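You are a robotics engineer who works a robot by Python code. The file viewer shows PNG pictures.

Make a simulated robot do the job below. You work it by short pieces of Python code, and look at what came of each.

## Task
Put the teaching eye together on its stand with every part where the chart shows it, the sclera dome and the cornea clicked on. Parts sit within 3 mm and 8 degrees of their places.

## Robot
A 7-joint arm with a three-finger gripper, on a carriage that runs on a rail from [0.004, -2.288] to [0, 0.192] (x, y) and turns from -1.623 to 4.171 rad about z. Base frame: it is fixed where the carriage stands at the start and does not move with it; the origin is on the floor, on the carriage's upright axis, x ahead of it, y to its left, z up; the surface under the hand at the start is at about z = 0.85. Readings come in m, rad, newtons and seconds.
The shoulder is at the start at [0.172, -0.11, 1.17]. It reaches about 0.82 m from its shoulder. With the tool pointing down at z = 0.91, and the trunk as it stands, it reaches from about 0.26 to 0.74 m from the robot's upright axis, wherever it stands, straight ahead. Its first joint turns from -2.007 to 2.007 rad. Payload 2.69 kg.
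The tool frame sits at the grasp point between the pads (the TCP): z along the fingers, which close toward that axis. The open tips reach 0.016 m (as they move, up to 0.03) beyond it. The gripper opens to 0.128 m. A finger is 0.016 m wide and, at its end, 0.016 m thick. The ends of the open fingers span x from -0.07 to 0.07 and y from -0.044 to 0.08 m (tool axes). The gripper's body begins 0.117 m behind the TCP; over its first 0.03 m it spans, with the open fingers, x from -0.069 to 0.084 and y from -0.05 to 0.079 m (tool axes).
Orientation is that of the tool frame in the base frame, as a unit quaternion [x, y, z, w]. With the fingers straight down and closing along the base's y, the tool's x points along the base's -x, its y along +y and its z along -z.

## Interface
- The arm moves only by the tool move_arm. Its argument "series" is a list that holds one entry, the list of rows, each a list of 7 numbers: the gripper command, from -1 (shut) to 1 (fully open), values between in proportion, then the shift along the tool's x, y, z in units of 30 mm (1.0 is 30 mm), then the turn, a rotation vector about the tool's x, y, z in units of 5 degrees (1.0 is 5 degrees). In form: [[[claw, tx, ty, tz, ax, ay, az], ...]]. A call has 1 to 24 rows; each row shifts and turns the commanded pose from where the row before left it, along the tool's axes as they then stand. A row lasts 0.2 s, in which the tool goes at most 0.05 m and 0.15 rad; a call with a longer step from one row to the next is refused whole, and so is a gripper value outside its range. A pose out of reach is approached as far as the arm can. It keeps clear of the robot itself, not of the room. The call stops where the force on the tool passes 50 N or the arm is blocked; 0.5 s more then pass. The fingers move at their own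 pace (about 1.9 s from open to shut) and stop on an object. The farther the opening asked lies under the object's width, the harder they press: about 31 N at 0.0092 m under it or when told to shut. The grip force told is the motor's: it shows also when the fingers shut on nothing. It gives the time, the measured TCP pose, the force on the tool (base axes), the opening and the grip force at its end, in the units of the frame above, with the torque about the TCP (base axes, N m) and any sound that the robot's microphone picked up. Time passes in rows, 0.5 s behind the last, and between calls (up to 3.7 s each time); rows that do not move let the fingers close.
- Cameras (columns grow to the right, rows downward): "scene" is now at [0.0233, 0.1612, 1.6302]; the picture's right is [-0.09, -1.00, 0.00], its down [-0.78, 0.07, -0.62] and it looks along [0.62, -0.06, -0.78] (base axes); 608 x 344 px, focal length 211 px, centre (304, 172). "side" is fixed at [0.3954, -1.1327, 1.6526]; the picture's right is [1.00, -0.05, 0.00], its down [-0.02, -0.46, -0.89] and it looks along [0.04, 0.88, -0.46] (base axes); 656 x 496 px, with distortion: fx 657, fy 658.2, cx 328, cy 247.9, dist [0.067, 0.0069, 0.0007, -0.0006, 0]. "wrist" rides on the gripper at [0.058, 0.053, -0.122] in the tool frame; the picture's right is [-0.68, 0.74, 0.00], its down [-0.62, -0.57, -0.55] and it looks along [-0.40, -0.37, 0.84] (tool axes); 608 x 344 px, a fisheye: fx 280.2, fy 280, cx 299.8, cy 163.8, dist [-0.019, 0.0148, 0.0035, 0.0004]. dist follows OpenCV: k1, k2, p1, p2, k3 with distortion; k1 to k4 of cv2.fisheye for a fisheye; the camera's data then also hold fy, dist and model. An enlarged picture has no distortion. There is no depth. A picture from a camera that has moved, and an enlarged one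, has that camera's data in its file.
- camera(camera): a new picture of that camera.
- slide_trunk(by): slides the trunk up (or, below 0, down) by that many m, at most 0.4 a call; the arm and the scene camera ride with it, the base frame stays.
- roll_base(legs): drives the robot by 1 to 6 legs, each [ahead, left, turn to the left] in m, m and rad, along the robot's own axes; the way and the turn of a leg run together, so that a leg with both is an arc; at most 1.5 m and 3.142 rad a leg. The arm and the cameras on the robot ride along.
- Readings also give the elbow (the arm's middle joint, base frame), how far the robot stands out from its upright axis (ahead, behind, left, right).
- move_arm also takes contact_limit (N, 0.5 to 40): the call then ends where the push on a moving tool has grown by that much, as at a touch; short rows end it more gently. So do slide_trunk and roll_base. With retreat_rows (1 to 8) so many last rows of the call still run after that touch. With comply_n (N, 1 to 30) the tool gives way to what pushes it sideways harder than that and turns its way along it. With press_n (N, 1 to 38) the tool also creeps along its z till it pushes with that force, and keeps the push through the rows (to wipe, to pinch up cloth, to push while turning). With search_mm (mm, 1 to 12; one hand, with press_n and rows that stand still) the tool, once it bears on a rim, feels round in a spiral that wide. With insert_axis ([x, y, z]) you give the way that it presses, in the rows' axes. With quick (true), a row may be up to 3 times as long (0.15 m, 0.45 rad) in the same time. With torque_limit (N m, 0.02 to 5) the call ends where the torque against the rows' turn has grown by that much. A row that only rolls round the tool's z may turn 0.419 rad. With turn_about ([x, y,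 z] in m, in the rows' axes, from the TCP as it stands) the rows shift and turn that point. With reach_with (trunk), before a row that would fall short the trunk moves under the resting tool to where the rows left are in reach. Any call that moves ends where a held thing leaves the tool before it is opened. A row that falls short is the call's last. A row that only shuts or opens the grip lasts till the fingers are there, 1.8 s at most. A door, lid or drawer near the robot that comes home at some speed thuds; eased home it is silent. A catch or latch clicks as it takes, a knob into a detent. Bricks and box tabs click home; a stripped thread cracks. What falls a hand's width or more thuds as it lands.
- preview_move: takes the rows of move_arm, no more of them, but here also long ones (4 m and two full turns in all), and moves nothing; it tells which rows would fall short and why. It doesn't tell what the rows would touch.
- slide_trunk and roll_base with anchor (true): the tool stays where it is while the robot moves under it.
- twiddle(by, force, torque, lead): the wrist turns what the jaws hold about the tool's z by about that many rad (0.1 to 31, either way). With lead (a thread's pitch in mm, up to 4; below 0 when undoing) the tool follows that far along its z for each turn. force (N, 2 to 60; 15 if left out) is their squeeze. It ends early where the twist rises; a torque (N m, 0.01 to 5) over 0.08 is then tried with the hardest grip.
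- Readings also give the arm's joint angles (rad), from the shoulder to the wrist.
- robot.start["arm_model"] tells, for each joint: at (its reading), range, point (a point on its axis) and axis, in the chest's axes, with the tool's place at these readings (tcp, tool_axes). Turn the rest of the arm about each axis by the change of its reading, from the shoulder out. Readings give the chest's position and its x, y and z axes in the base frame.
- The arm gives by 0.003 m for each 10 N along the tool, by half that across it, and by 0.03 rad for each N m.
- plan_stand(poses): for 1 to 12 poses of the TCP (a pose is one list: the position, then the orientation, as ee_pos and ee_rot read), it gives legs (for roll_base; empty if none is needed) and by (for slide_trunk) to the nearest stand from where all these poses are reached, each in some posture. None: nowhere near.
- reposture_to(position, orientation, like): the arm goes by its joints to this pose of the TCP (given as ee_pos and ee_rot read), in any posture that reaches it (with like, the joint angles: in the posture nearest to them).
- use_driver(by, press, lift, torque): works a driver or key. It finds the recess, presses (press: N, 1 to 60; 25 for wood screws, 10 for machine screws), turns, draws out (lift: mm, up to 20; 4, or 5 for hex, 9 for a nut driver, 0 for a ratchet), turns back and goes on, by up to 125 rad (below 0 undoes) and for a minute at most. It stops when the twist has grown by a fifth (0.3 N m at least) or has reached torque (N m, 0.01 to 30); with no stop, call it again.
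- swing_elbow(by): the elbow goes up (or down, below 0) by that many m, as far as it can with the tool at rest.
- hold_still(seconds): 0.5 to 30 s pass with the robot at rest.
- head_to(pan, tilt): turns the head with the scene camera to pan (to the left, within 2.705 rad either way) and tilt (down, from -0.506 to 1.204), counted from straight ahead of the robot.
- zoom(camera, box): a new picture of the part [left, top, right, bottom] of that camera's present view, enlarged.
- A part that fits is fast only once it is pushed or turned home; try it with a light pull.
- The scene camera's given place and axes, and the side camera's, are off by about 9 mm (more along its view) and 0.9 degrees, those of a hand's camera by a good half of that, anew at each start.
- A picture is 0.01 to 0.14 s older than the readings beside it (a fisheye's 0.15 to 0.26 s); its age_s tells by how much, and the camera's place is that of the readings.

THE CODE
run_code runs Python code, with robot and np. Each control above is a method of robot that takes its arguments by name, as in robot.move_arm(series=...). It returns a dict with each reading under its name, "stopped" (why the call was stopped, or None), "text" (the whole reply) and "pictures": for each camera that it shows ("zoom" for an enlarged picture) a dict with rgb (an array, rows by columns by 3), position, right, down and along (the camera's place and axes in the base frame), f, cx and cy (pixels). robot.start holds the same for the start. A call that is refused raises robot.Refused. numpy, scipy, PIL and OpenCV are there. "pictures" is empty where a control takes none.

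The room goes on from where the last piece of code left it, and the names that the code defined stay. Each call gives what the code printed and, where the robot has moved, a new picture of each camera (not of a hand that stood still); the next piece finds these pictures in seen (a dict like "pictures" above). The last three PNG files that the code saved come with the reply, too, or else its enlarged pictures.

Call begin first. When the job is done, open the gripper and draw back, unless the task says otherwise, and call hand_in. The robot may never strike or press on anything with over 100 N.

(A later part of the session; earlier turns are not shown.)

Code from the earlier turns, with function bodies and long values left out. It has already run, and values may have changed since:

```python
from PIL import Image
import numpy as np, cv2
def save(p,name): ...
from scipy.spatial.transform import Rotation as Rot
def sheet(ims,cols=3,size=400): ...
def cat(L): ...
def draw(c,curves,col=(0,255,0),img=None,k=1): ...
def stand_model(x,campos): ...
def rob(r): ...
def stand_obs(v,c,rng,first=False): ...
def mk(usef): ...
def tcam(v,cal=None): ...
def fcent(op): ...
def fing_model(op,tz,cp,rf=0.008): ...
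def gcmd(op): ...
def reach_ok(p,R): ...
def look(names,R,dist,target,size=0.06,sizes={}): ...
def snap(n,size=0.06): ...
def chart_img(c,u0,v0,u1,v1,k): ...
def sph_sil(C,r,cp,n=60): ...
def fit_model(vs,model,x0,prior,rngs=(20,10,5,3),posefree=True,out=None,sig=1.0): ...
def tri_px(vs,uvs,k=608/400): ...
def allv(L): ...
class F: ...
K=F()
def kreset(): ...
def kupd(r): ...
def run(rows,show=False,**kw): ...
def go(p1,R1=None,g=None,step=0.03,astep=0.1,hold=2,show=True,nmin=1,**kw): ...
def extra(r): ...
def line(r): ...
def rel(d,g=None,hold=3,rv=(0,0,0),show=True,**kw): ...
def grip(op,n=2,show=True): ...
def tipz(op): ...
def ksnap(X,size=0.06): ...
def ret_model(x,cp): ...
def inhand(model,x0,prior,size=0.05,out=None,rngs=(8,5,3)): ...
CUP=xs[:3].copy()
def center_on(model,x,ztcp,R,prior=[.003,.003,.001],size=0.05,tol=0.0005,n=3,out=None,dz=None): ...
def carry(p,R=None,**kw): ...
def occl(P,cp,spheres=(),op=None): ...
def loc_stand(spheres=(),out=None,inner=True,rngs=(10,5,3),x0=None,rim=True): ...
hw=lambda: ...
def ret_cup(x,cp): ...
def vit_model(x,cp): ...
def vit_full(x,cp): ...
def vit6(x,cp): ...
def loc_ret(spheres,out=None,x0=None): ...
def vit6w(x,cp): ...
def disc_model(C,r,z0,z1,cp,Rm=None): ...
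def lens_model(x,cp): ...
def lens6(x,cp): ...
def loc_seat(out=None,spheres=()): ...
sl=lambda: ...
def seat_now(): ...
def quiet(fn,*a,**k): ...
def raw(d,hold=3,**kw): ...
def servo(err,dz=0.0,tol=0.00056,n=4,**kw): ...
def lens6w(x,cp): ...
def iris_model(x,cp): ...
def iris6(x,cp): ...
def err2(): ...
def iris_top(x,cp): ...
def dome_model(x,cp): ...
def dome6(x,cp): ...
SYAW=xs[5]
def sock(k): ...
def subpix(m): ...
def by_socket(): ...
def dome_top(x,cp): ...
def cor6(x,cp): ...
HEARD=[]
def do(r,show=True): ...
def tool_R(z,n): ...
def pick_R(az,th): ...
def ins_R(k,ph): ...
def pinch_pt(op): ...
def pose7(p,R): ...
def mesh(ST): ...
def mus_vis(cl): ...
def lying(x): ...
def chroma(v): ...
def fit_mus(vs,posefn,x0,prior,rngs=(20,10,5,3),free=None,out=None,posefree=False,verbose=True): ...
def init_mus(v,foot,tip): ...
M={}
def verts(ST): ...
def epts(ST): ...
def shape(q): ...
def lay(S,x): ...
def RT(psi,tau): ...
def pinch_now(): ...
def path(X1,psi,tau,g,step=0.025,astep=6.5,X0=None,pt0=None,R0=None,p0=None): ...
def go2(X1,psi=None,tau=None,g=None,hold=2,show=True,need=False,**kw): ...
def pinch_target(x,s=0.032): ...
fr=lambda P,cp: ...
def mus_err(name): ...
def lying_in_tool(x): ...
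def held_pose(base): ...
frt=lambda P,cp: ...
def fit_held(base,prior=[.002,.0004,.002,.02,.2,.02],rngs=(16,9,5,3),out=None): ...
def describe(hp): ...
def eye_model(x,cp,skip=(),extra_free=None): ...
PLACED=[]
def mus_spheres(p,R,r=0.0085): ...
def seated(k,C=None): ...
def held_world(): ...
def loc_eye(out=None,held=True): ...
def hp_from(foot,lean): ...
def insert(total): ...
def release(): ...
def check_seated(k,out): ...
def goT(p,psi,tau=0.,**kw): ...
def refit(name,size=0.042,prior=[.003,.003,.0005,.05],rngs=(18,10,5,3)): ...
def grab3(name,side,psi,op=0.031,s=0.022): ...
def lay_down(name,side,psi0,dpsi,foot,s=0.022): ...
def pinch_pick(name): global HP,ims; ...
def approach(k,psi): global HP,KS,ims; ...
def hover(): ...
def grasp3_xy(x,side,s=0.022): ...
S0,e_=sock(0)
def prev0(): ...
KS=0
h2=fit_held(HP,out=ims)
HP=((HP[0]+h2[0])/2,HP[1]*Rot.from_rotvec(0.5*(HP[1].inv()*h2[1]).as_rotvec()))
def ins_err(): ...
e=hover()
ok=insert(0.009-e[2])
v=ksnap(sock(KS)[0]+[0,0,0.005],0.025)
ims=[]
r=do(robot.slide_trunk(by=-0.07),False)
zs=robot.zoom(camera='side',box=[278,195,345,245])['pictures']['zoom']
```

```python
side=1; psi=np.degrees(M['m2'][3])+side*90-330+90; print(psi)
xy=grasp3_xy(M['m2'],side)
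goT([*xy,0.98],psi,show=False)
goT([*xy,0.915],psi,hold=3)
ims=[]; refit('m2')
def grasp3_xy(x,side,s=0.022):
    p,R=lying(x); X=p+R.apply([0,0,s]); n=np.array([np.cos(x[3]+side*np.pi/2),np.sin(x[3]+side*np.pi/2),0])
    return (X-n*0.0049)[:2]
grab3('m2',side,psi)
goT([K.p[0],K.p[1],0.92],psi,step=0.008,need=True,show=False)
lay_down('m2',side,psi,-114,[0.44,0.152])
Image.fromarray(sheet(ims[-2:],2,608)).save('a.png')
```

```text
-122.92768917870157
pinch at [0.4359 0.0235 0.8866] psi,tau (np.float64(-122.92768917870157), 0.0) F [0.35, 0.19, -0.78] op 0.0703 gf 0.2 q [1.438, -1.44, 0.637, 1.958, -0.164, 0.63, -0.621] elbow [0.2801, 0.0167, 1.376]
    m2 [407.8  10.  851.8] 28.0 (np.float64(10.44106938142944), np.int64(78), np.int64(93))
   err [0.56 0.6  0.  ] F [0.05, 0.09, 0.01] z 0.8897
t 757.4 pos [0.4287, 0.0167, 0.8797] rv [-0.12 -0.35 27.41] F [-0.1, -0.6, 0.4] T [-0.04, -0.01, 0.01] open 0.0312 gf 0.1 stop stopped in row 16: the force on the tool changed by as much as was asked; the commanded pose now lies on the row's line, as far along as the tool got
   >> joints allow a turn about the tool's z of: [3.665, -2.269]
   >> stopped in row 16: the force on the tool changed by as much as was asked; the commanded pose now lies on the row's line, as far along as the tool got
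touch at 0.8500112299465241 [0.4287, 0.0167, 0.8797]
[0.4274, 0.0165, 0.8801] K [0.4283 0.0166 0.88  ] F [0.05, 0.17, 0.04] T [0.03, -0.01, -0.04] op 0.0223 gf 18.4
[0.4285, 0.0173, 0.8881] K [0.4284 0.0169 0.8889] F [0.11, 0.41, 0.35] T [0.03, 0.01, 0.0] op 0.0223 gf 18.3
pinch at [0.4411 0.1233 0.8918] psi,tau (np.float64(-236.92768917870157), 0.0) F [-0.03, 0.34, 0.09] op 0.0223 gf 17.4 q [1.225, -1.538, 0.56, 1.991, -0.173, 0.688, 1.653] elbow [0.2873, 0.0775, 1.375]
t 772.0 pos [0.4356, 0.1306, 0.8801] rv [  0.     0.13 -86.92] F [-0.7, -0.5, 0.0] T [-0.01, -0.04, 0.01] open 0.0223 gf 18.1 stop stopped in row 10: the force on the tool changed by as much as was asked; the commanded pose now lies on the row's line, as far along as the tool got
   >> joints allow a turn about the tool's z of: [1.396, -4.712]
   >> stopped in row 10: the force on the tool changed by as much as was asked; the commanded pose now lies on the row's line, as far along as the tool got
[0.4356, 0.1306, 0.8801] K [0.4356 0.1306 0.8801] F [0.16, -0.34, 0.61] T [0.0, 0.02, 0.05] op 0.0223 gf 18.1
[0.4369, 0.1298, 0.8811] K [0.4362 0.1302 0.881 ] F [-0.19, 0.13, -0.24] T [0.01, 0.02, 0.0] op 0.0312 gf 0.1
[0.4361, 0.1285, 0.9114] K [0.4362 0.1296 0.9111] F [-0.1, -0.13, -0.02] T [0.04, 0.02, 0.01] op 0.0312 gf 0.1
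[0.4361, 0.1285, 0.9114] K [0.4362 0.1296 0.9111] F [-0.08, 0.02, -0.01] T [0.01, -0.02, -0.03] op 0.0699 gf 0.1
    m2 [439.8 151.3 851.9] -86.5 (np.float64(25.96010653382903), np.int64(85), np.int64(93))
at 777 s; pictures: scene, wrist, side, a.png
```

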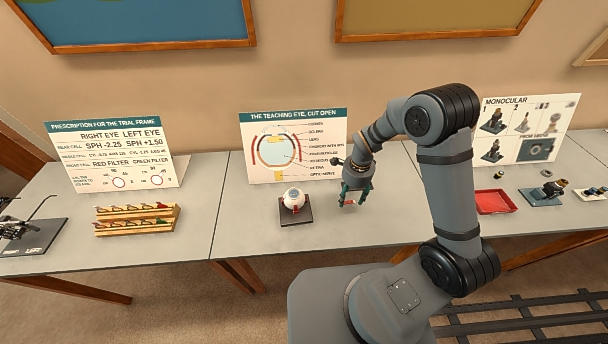

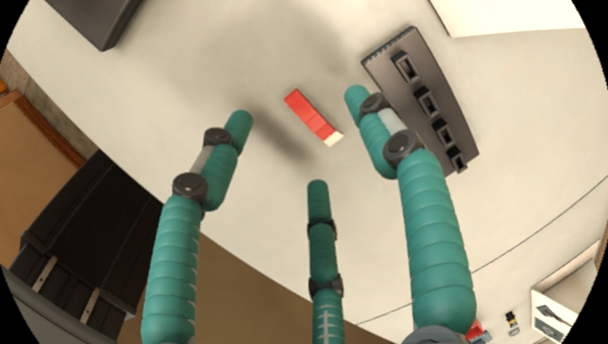

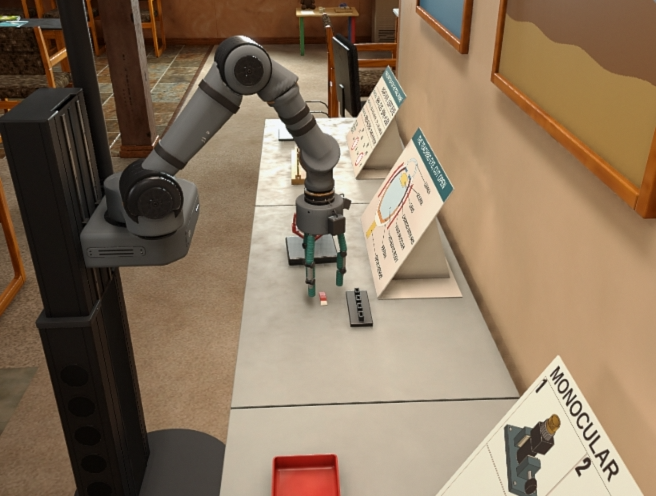

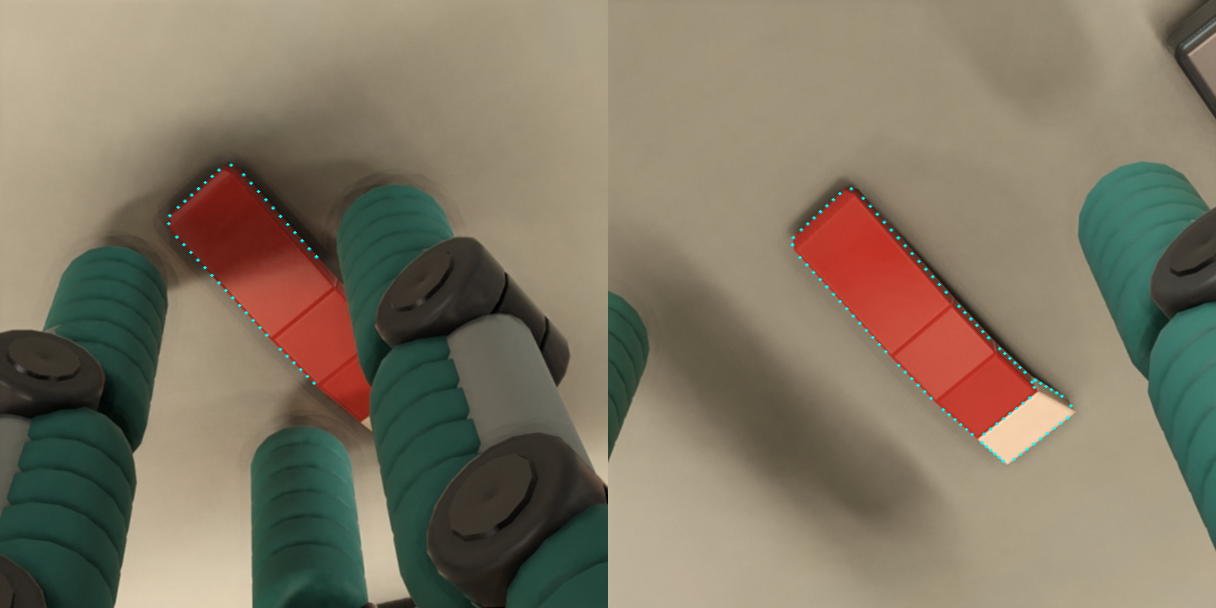

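```python
pinch_pick('m2')
go2(pinch_now()+[0,0,0.05],step=0.01,need=True,show=False)
go2([0.43,0.15,0.97],-240,0,step=0.012,astep=5,need=True,show=False)
go2([0.43,0.18,1.02],np.degrees(SYAW)-90,0,step=0.012,astep=6,need=True)
go2([0.428,0.25,1.025],np.degrees(SYAW)-90,30,step=0.012,astep=5,need=True)
approach(3,np.degrees(SYAW)-90)
e=hover()
v=ksnap(sock(KS)[0],0.022)
zs=robot.zoom(camera='side',box=[292,212,332,242])['pictures']['zoom']
Image.fromarray(sheet([ims[-1],v['rgb'],zs['rgb']],3,600)).save('a.png')
```

```text
pinch at [0.4419 0.121  0.9149] psi,tau (np.float64(-266.453283467578), -40.0) F [0.48, 0.01, -0.19] op 0.0277 gf 0.1 q [1.428, -1.194, 0.789, 1.794, 0.52, 1.157, 0.862] elbow [0.3065, -0.0373, 1.3374]
   err [  0.75  -0.73 -14.11] F [0.4, -0.31, -0.25] z 0.8965
   err [ 0.45 -2.2  -7.26] F [-0.46, -0.26, -0.28] z 0.8899
   err [ 0.19  0.76 -7.17] F [-0.27, -0.05, -0.09] z 0.8886
   err [ 1.37  0.54 -7.01] F [0.1, 0.42, 0.14] z 0.8881
[0.4424, 0.1082, 0.8896] K [0.4435 0.108  0.889 ] F [-0.33, 0.05, -0.06] T [-0.03, 0.03, 0.01] op 0.0212 gf 0.1
t 791.0 pos [0.4435, 0.1079, 0.8827] rv [  22.49   41.92 -110.92] F [-0.4, -0.5, 0.4] T [0.0, 0.01, -0.01] open 0.0212 gf 0.0 stop stopped in row 12: the force on the tool changed by as much as was asked; the commanded pose now lies on the row's line, as far along as the tool got
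   >> joints allow a turn about the tool's z of: [2.443, -3.84]
   >> stopped in row 12: the force on the tool changed by as much as was asked; the commanded pose now lies on the row's line, as far along as the tool got
at touch [-0.2561  0.486  -0.8245]
   foot (n,t,z) [12.86 -0.35 50.87] pivot [ 1.5  -0.22 -2.72] lean 38.63 side 0.23 w [-0.003 -1.    -0.003]
[0.4451, 0.1072, 0.8818] K [0.4443 0.1076 0.8822] F [0.01, 0.03, -0.07] T [-0.01, 0.01, 0.05] op 0.0171 gf 20.4
[ -0.75  -0.24  -0.93  -4.3  -15.06  -2.15] sd [ 0.53  0.34  0.96 15.93 30.52 17.18] cost 2.5 n (np.int64(23), np.int64(23))
   foot (n,t,z) [13.24  0.03 51.77] pivot [ 1.5   0.02 -1.52] lean 39.5 side -0.02 w [ 0.001 -1.    -0.001]
pinch at [0.43   0.1802 1.0199] psi,tau (np.float64(-85.70119262128989), 0) F [0.16, -0.08, 0.0] op 0.0171 gf 20.6 q [0.925, -1.356, 0.197, 1.979, -0.311, 1.127, -0.99] elbow [0.2367, 0.0834, 1.4326]
pinch at [0.4279 0.2499 1.025 ] psi,tau (np.float64(-85.70119262128989), 30) F [0.25, 0.27, -0.21] op 0.0171 gf 20.4 q [1.187, -1.381, 0.34, 1.958, 0.4, 1.052, -1.655] elbow [0.2427, 0.051, 1.416]
pinch at [0.4253 0.2977 1.0184] psi,tau (np.float64(-85.70119262128989), 38.3) F [0.29, 0.29, 0.36] op 0.0171 gf 20.7 q [1.211, -1.442, 0.424, 1.986, 0.672, 1.0, -1.836] elbow [0.2631, 0.0585, 1.4044]
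pinch at [0.425  0.2994 0.9936] psi,tau (np.float64(-85.70119262128989), 38.3) F [0.3, -0.29, -0.07] op 0.0171 gf 20.3 q [1.229, -1.466, 0.487, 2.004, 0.752, 0.941, -1.902] elbow [0.2752, 0.0646, 1.3942]
[-0.23  0.22 -0.35  8.82  9.72 11.95] sd [ 0.54  0.34  1.   16.1  31.57 17.25] cost 3.1 n (np.int64(23), np.int64(23))
   foot (n,t,z) [13.04 -0.46 52.38] pivot [ 1.54 -0.2  -1.1 ] lean 38.94 side 0.49 w [-0.014 -1.     0.   ]
   foot (n,t,z) [13.14 -0.22 52.08] pivot [ 1.52 -0.09 -1.31] lean 39.22 side 0.24 w [-0.006 -1.    -0.   ]
turn off upright [-0.92 -0.34  0.24]
   err [ -0.39   2.85 -28.14] F [0.3, -0.29, -0.07] z 1.0109
   err [ -0.79   0.18 -28.43] F [0.06, 0.39, -0.32] z 1.0108
   err [  0.11   0.17 -28.27] F [-0.09, 0.04, 0.28] z 1.0111
   err [  0.31  -0.15 -15.78] F [-0.12, -0.19, 0.24] z 0.9976
   err [-0.87 -0.62 -8.39] F [0.34, 0.08, -0.23] z 0.9921
   err [ 0.49  0.68 -8.85] F [0.16, -0.04, -0.04] z 0.9917
   err [ 0.42 -0.42 -8.77] F [0.17, 0.05, 0.03] z 0.9917
   err [-0.21  0.51 -1.57] F [0.07, 0.18, -0.06] z 0.9843
at 818 s; pictures: scene, wrist, side, a.png
```

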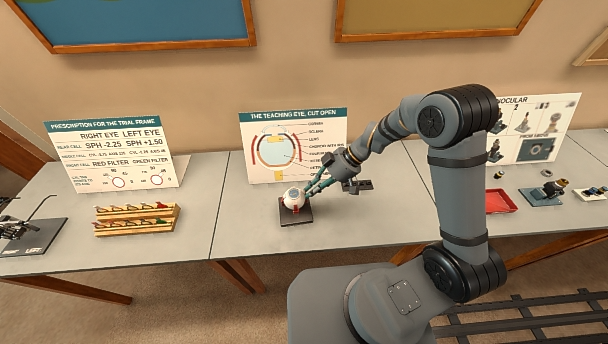

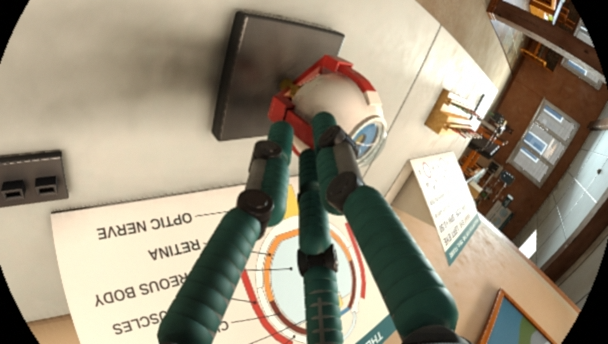

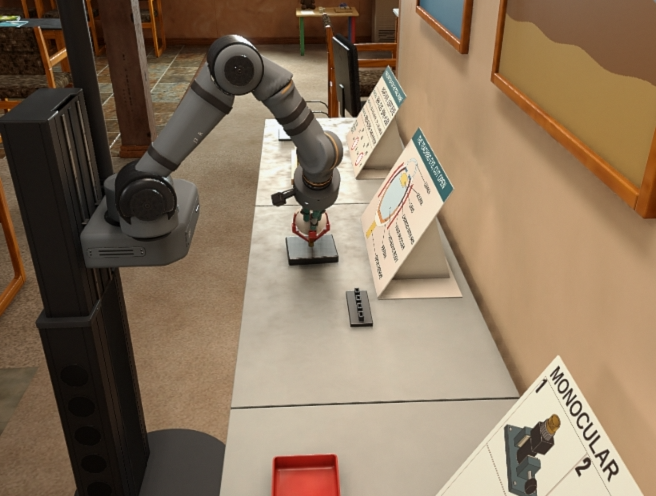

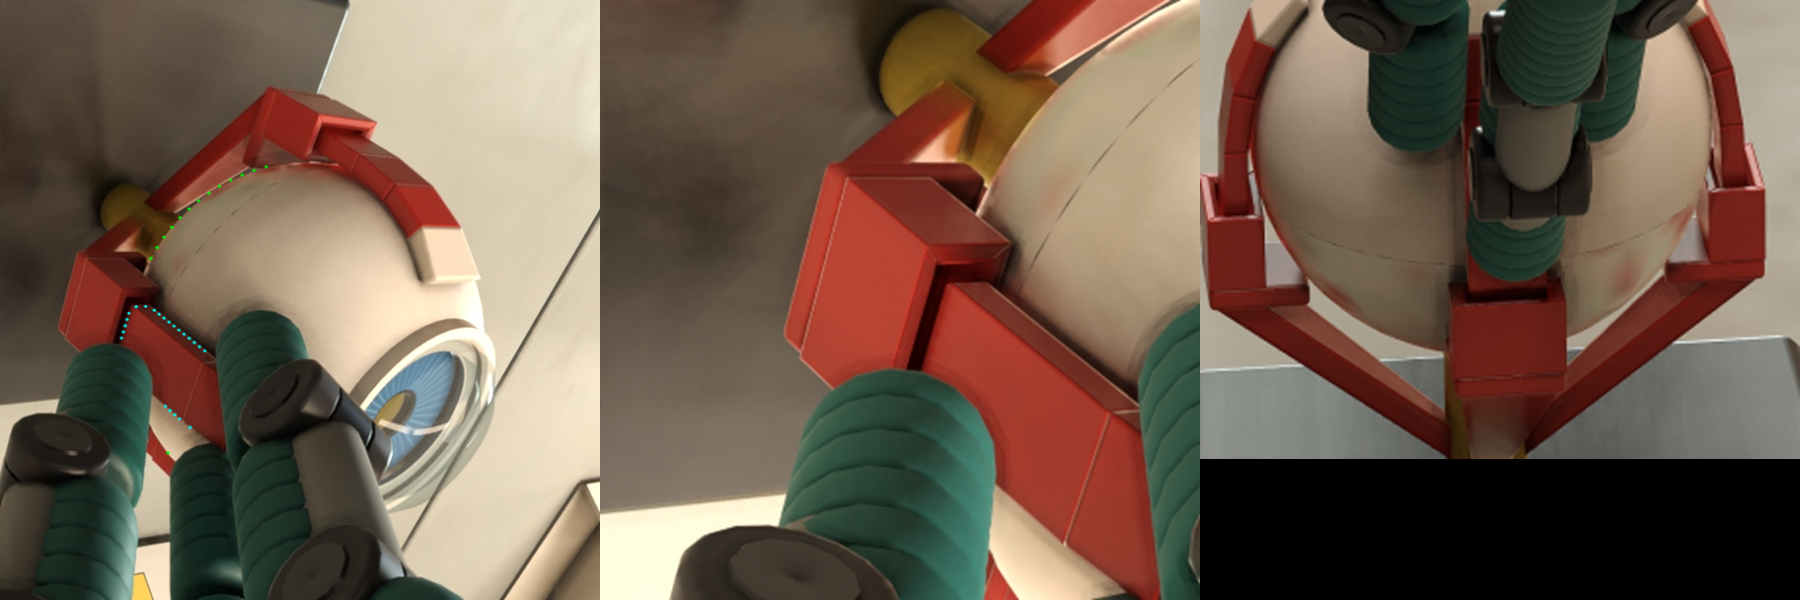

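```python
ok=insert(0.009-e[2])
v=ksnap(sock(KS)[0]+[0,0,0.005],0.025)
zs=robot.zoom(camera='side',box=[292,212,332,242])['pictures']['zoom']
Image.fromarray(sheet([v['rgb'],zs['rgb']],2,600)).save('a.png'); print(ok)
```

```text
err [-0.75  0.39  2.37] F [0.27, 0.5, 0.23] gf 20.8
   err [-1.45 -0.71  6.18] F [0.21, 1.6, -0.17] gf 21.1
   err [-0.62  0.29  8.31] F [0.21, -0.05, -0.18] gf 21.1
True
at 823 s; pictures: scene, wrist, side, a.png
```

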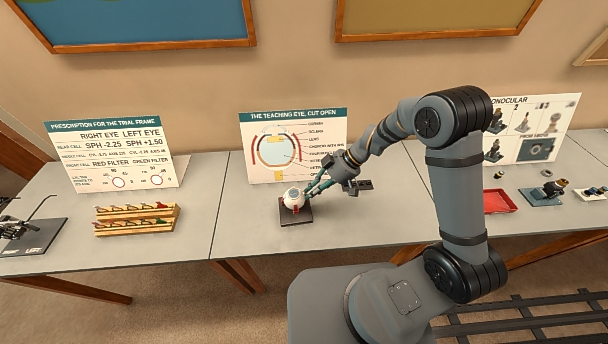

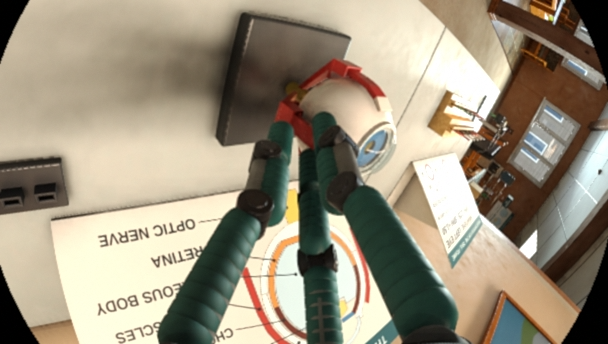

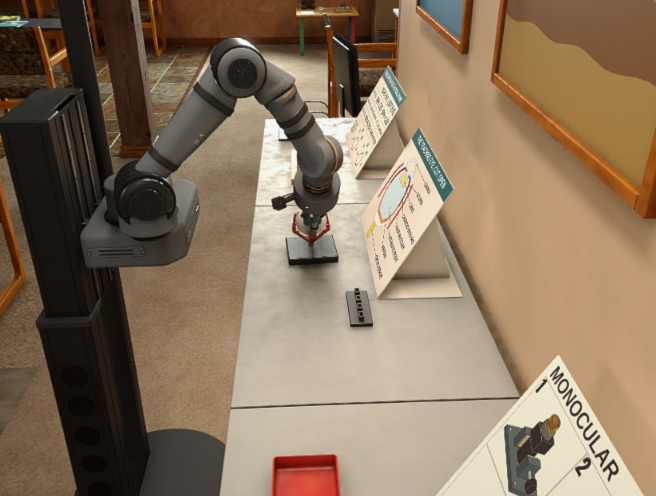

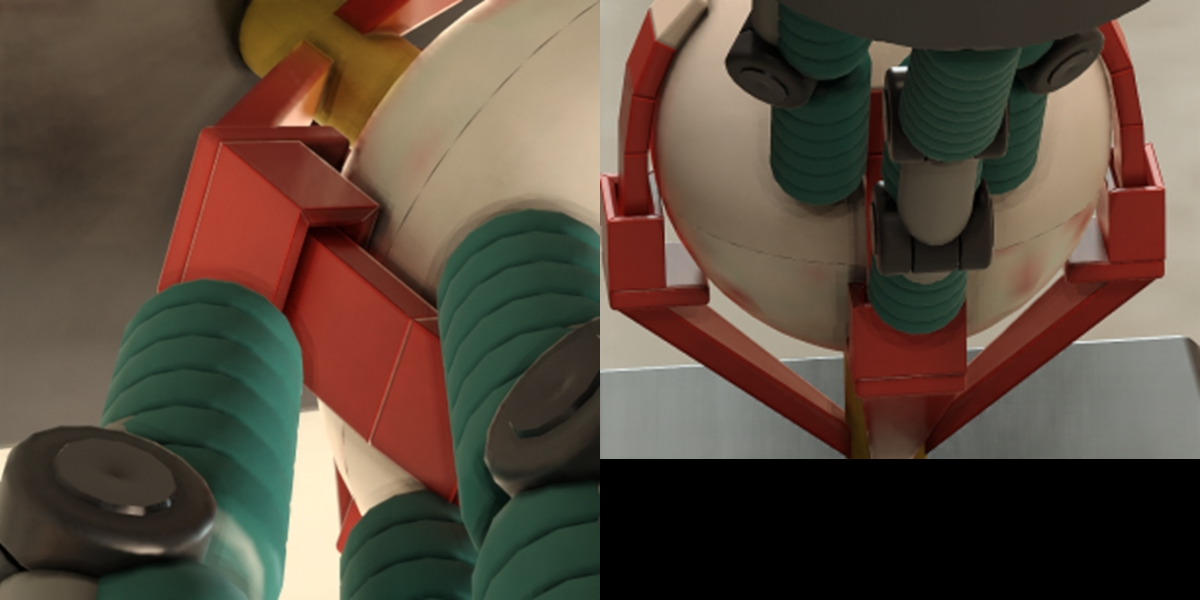

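```python
import inspect
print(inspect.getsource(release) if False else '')
release(); PLACED.append(KS); grip(0.06); ims=[]; check_seated(KS,ims)
print(len(ims))
try:
    save(sheet(ims,2,500),'seat3.png')
except Exception as e:
    print('sheet err',e)
print(pinch_now(), K.p)
```

```text
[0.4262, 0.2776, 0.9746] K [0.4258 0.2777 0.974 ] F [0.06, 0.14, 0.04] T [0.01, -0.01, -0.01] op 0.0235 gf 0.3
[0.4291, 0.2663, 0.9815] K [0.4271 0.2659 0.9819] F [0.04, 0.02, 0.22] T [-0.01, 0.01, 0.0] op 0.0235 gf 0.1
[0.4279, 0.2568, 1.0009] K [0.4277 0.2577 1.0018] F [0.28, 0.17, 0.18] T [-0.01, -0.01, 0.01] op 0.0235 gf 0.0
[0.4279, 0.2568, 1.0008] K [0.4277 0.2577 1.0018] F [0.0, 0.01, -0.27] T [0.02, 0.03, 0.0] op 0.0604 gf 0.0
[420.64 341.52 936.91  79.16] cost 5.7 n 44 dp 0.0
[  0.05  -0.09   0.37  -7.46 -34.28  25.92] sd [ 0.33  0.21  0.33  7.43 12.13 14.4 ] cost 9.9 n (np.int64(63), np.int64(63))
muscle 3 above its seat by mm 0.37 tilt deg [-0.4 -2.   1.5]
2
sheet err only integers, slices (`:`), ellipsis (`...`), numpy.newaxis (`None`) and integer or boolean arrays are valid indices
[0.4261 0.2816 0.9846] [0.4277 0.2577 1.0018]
at 829 s; pictures: scene, wrist, side, 1214_zoom.png, 1215_zoom.png
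```

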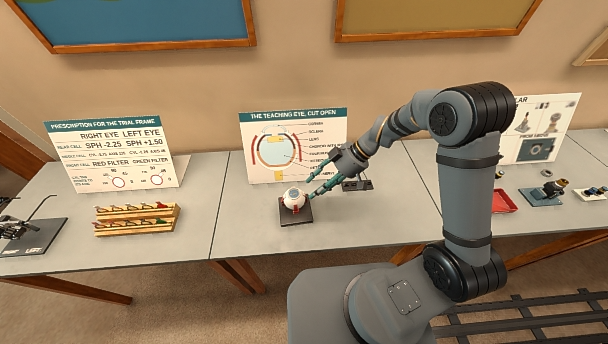

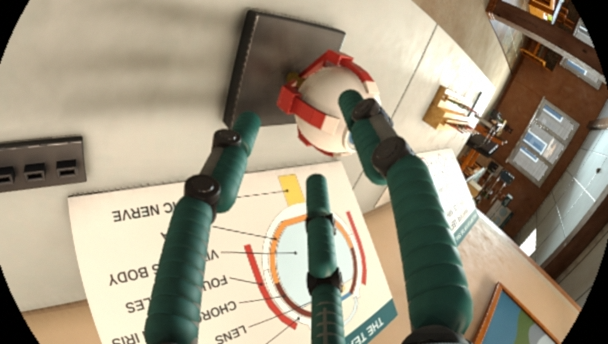

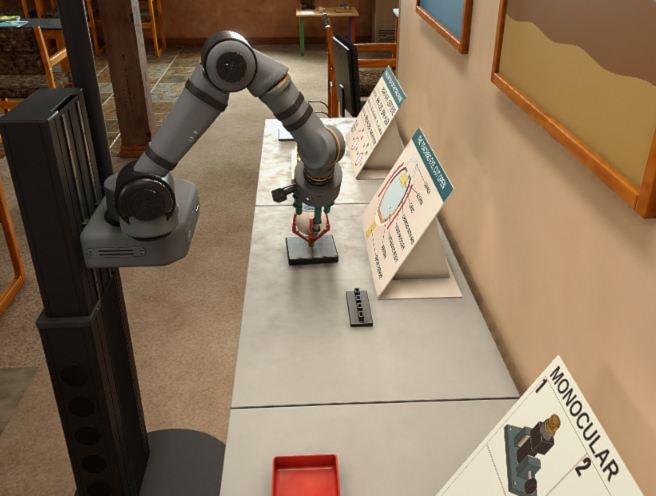

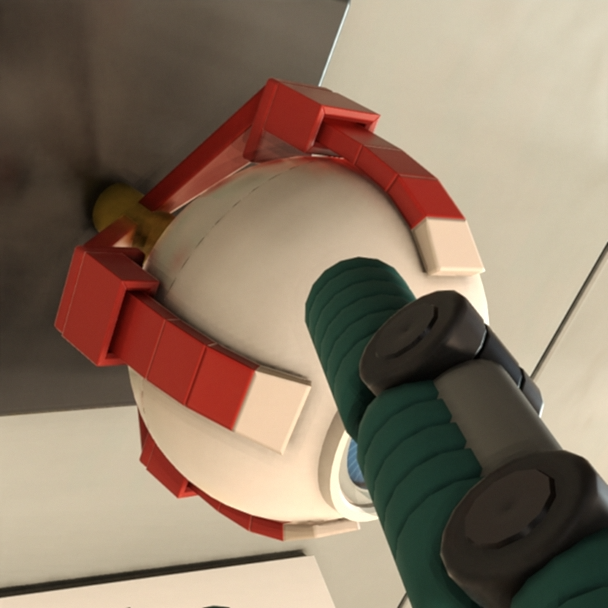

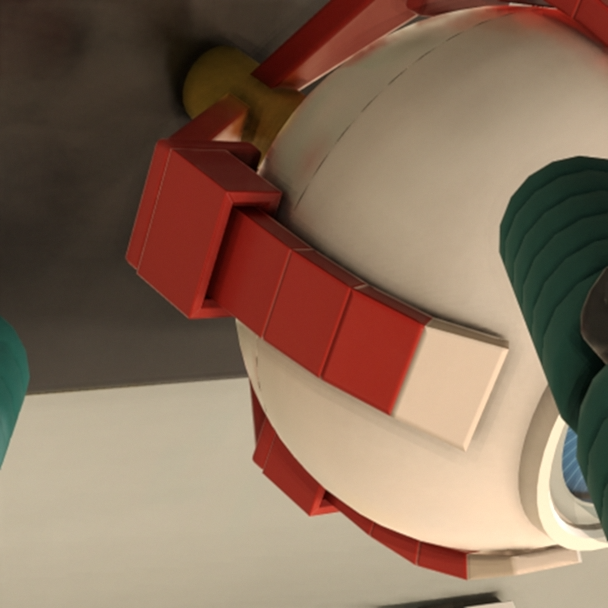

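```python
go2(pinch_now()+np.array([0,-0.02,0.06]), -85.7, 38.3)
go2([0.42,0.22,1.08],-100,0)
grip(0.128)
z=robot.zoom(camera='side',box=[275,195,350,265])['pictures']['zoom']
save(z,'final_side.png')
s=ksnap(np.array([0.4218,0.3422,0.955]),110)
save(s,'final_wrist.png')
print(K.p, HEARD)
```

```text
pinch at [0.4262 0.2613 1.0447] psi,tau (-85.7, 38.3) F [-0.37, -0.28, 0.26] op 0.0604 gf 0.0 q [1.216, -1.335, 0.365, 1.951, 0.517, 1.159, -1.85] elbow [0.2501, 0.0381, 1.4134]
pinch at [0.4201 0.2199 1.08  ] psi,tau (-100, 0) F [-0.15, -0.4, 0.36] op 0.0604 gf 0.1 q [0.827, -1.377, 0.115, 1.826, -0.407, 1.426, -0.728] elbow [0.224, 0.0928, 1.4407]
[0.4192, 0.2111, 1.1085] K [0.4187 0.2118 1.1083] F [-0.09, -0.03, -0.21] T [-0.02, 0.0, 0.01] op 0.1281 gf 0.0
[0.4187 0.2118 1.1083] [(482.6, 'heard: snap')]
at 834 s; pictures: scene, wrist, side, final_side.png, final_wrist.png
```

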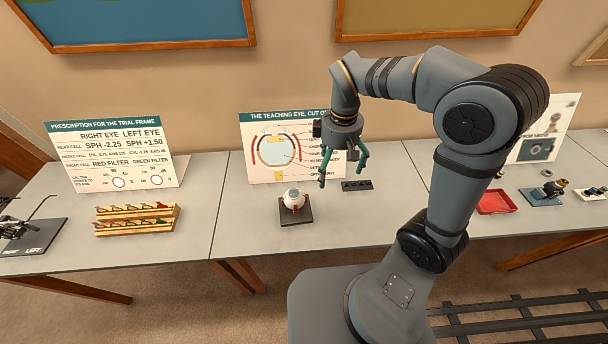

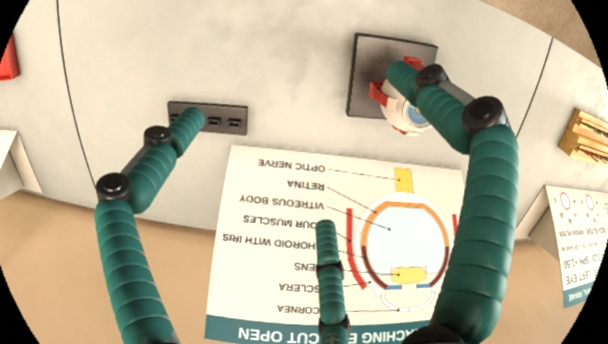

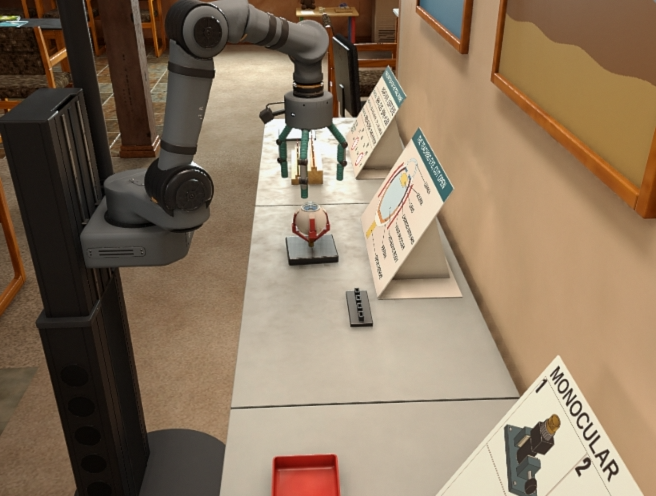

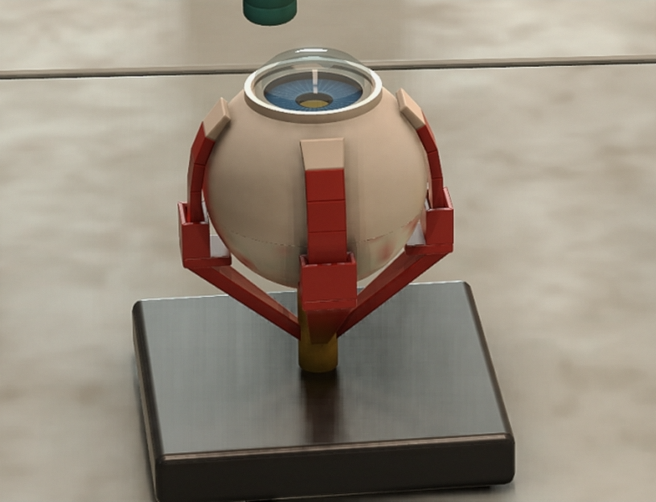

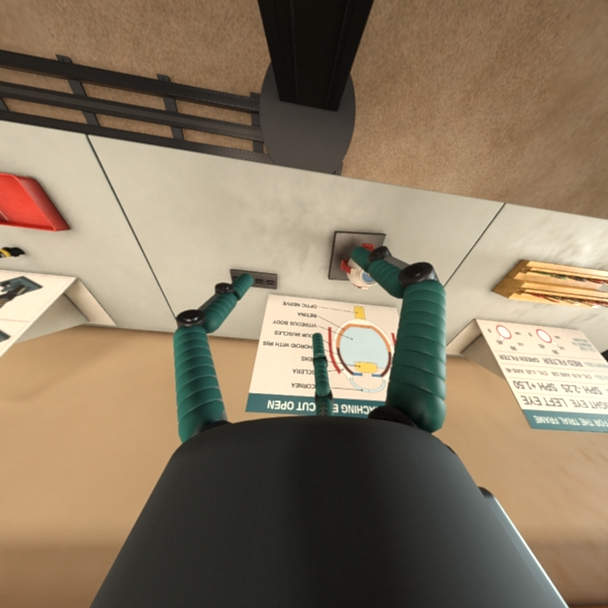

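```python
R=K.R
goT([0.425,0.33,1.10],-100)
s=ksnap(np.array([0.4218,0.3422,0.955]),0.13)
save(s,'final_wrist.png')
z=robot.zoom(camera='scene',box=[265,180,325,232])['pictures']['zoom']
save(z,'final_scene.png')
```

```text
pinch at [0.4265 0.3382 1.0715] psi,tau (-100, 0.0) F [0.05, 1.0, -0.19] op 0.1281 gf 0.0 q [0.637, -1.445, 0.295, 1.609, -0.424, 1.473, -0.483] elbow [0.2685, 0.1621, 1.4205]
at 835 s; pictures: scene, wrist, side, final_wrist.png, final_scene.png
```

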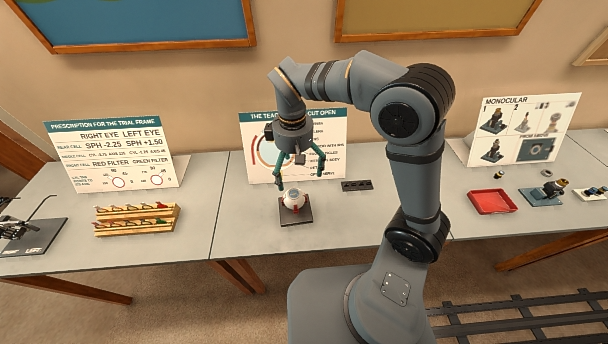

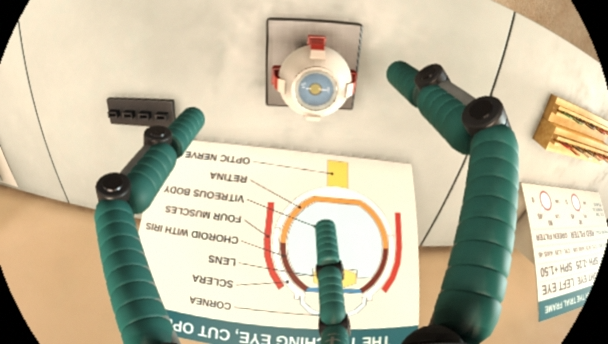

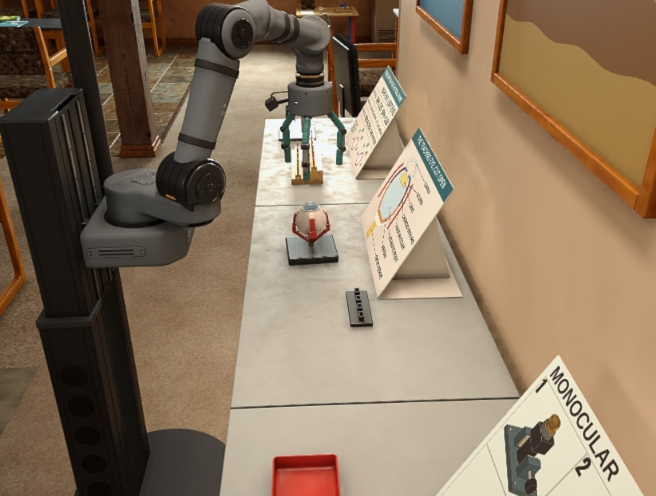

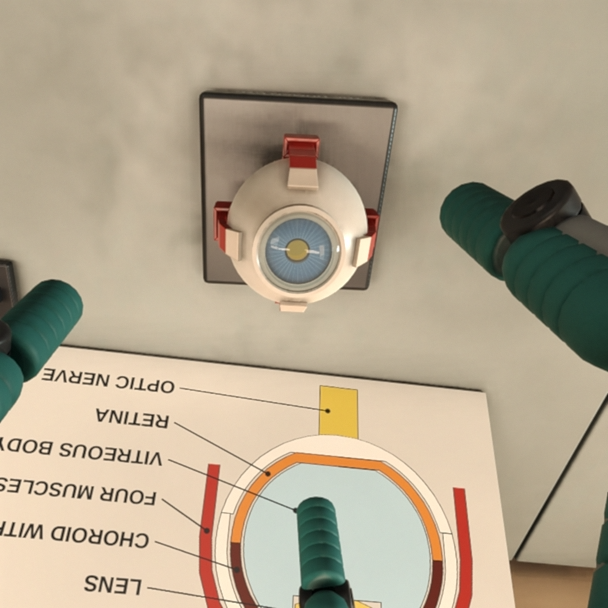

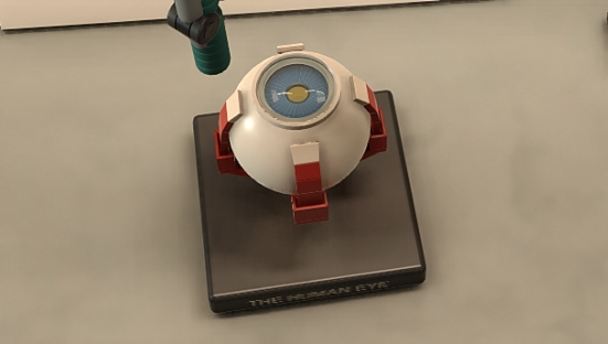

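```python
goT([0.40,0.08,1.13],-100)
r=robot.hold_still(seconds=2)
print(r['text'][:600])
z=robot.zoom(camera='side',box=[270,190,355,270])['pictures']['zoom']
save(z,'final_side.png')
z=robot.zoom(camera='scene',box=[225,150,400,250])['pictures']['zoom']
save(z,'final_scene.png')
```

```text
pinch at [0.4016 0.0885 1.1014] psi,tau (-100, 0.0) F [-0.02, -0.51, -0.04] op 0.1281 gf 0.1 q [1.084, -1.255, 0.01, 1.866, -0.433, 1.503, -1.136] elbow [0.1696, 0.0374, 1.4459]
time_s: 839.9
ee_pos: [0.4008, 0.082, 1.1282]
ee_rot: [-0.423, 0.906, 0.002, 0.001]
ft_force: [-0.6, 1.1, 0.1]
mean force: [-0.01, -0.01, -0.02]
wrist_torque: [0.03, 0.04, -0.01]
opening: 0.1281
gripper_force: 0.0
joint angles: [1.082, -1.255, 0.01, 1.866, -0.433, 1.504, -1.134]
elbow: [0.1696, 0.0374, 1.4459]
trunk travel left (down, up): [-0.775, 0.215]
robot x, y, heading: [-0.0001, 0.1701, 0.001]
stands out: [0.486, 0.218, 0.232, 2.669]
chest position: [0.0009, 0.1701, 1.1567]
chest axes: [[1.0, 0.0038, 0.0], [-0.0038, 1.0, 0.0], [0.0, 0.0, 1.0]]
head pan, tilt: [-0.091, 0.897]
at 840 s; pictures: scene, wrist, side, final_side.png, final_scene.png
```

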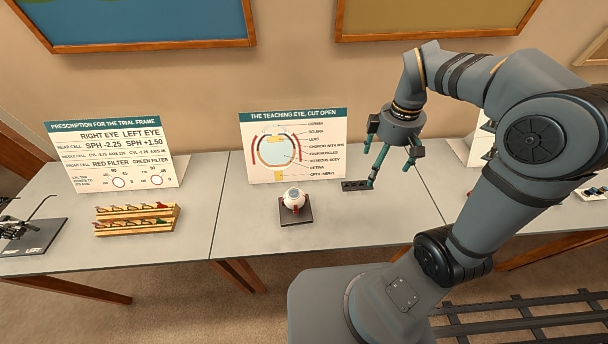

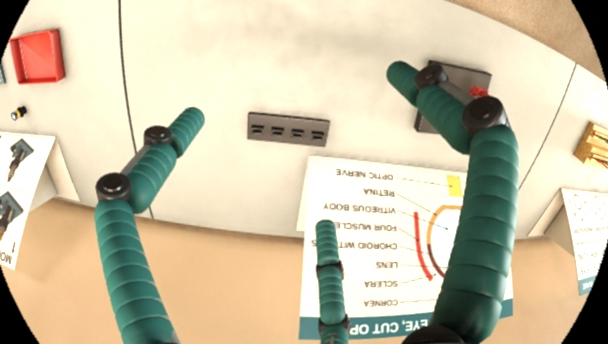

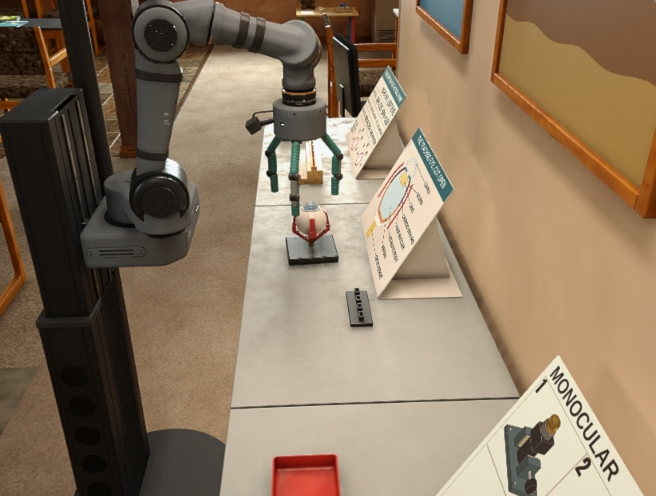

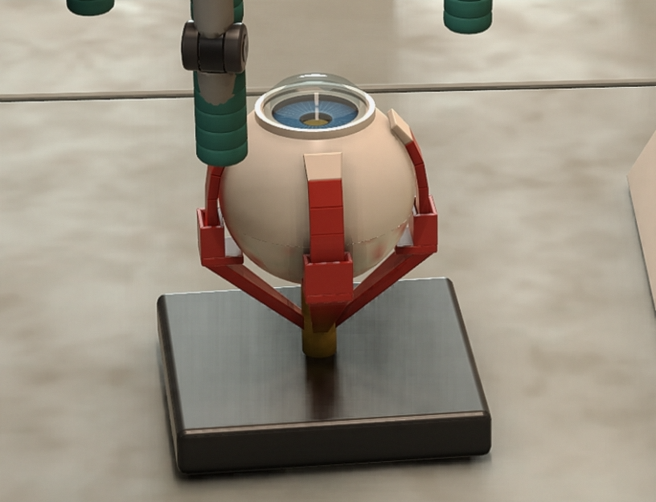

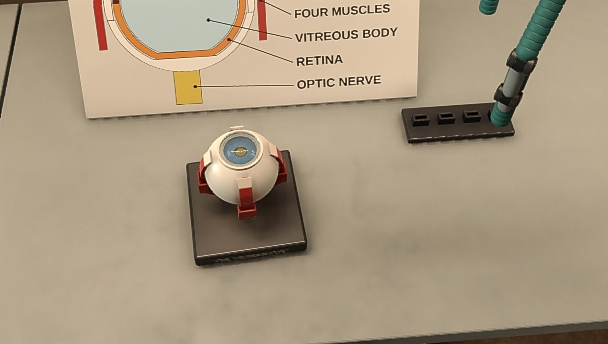

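Request:
hand_in()

```text
Handed in.
```

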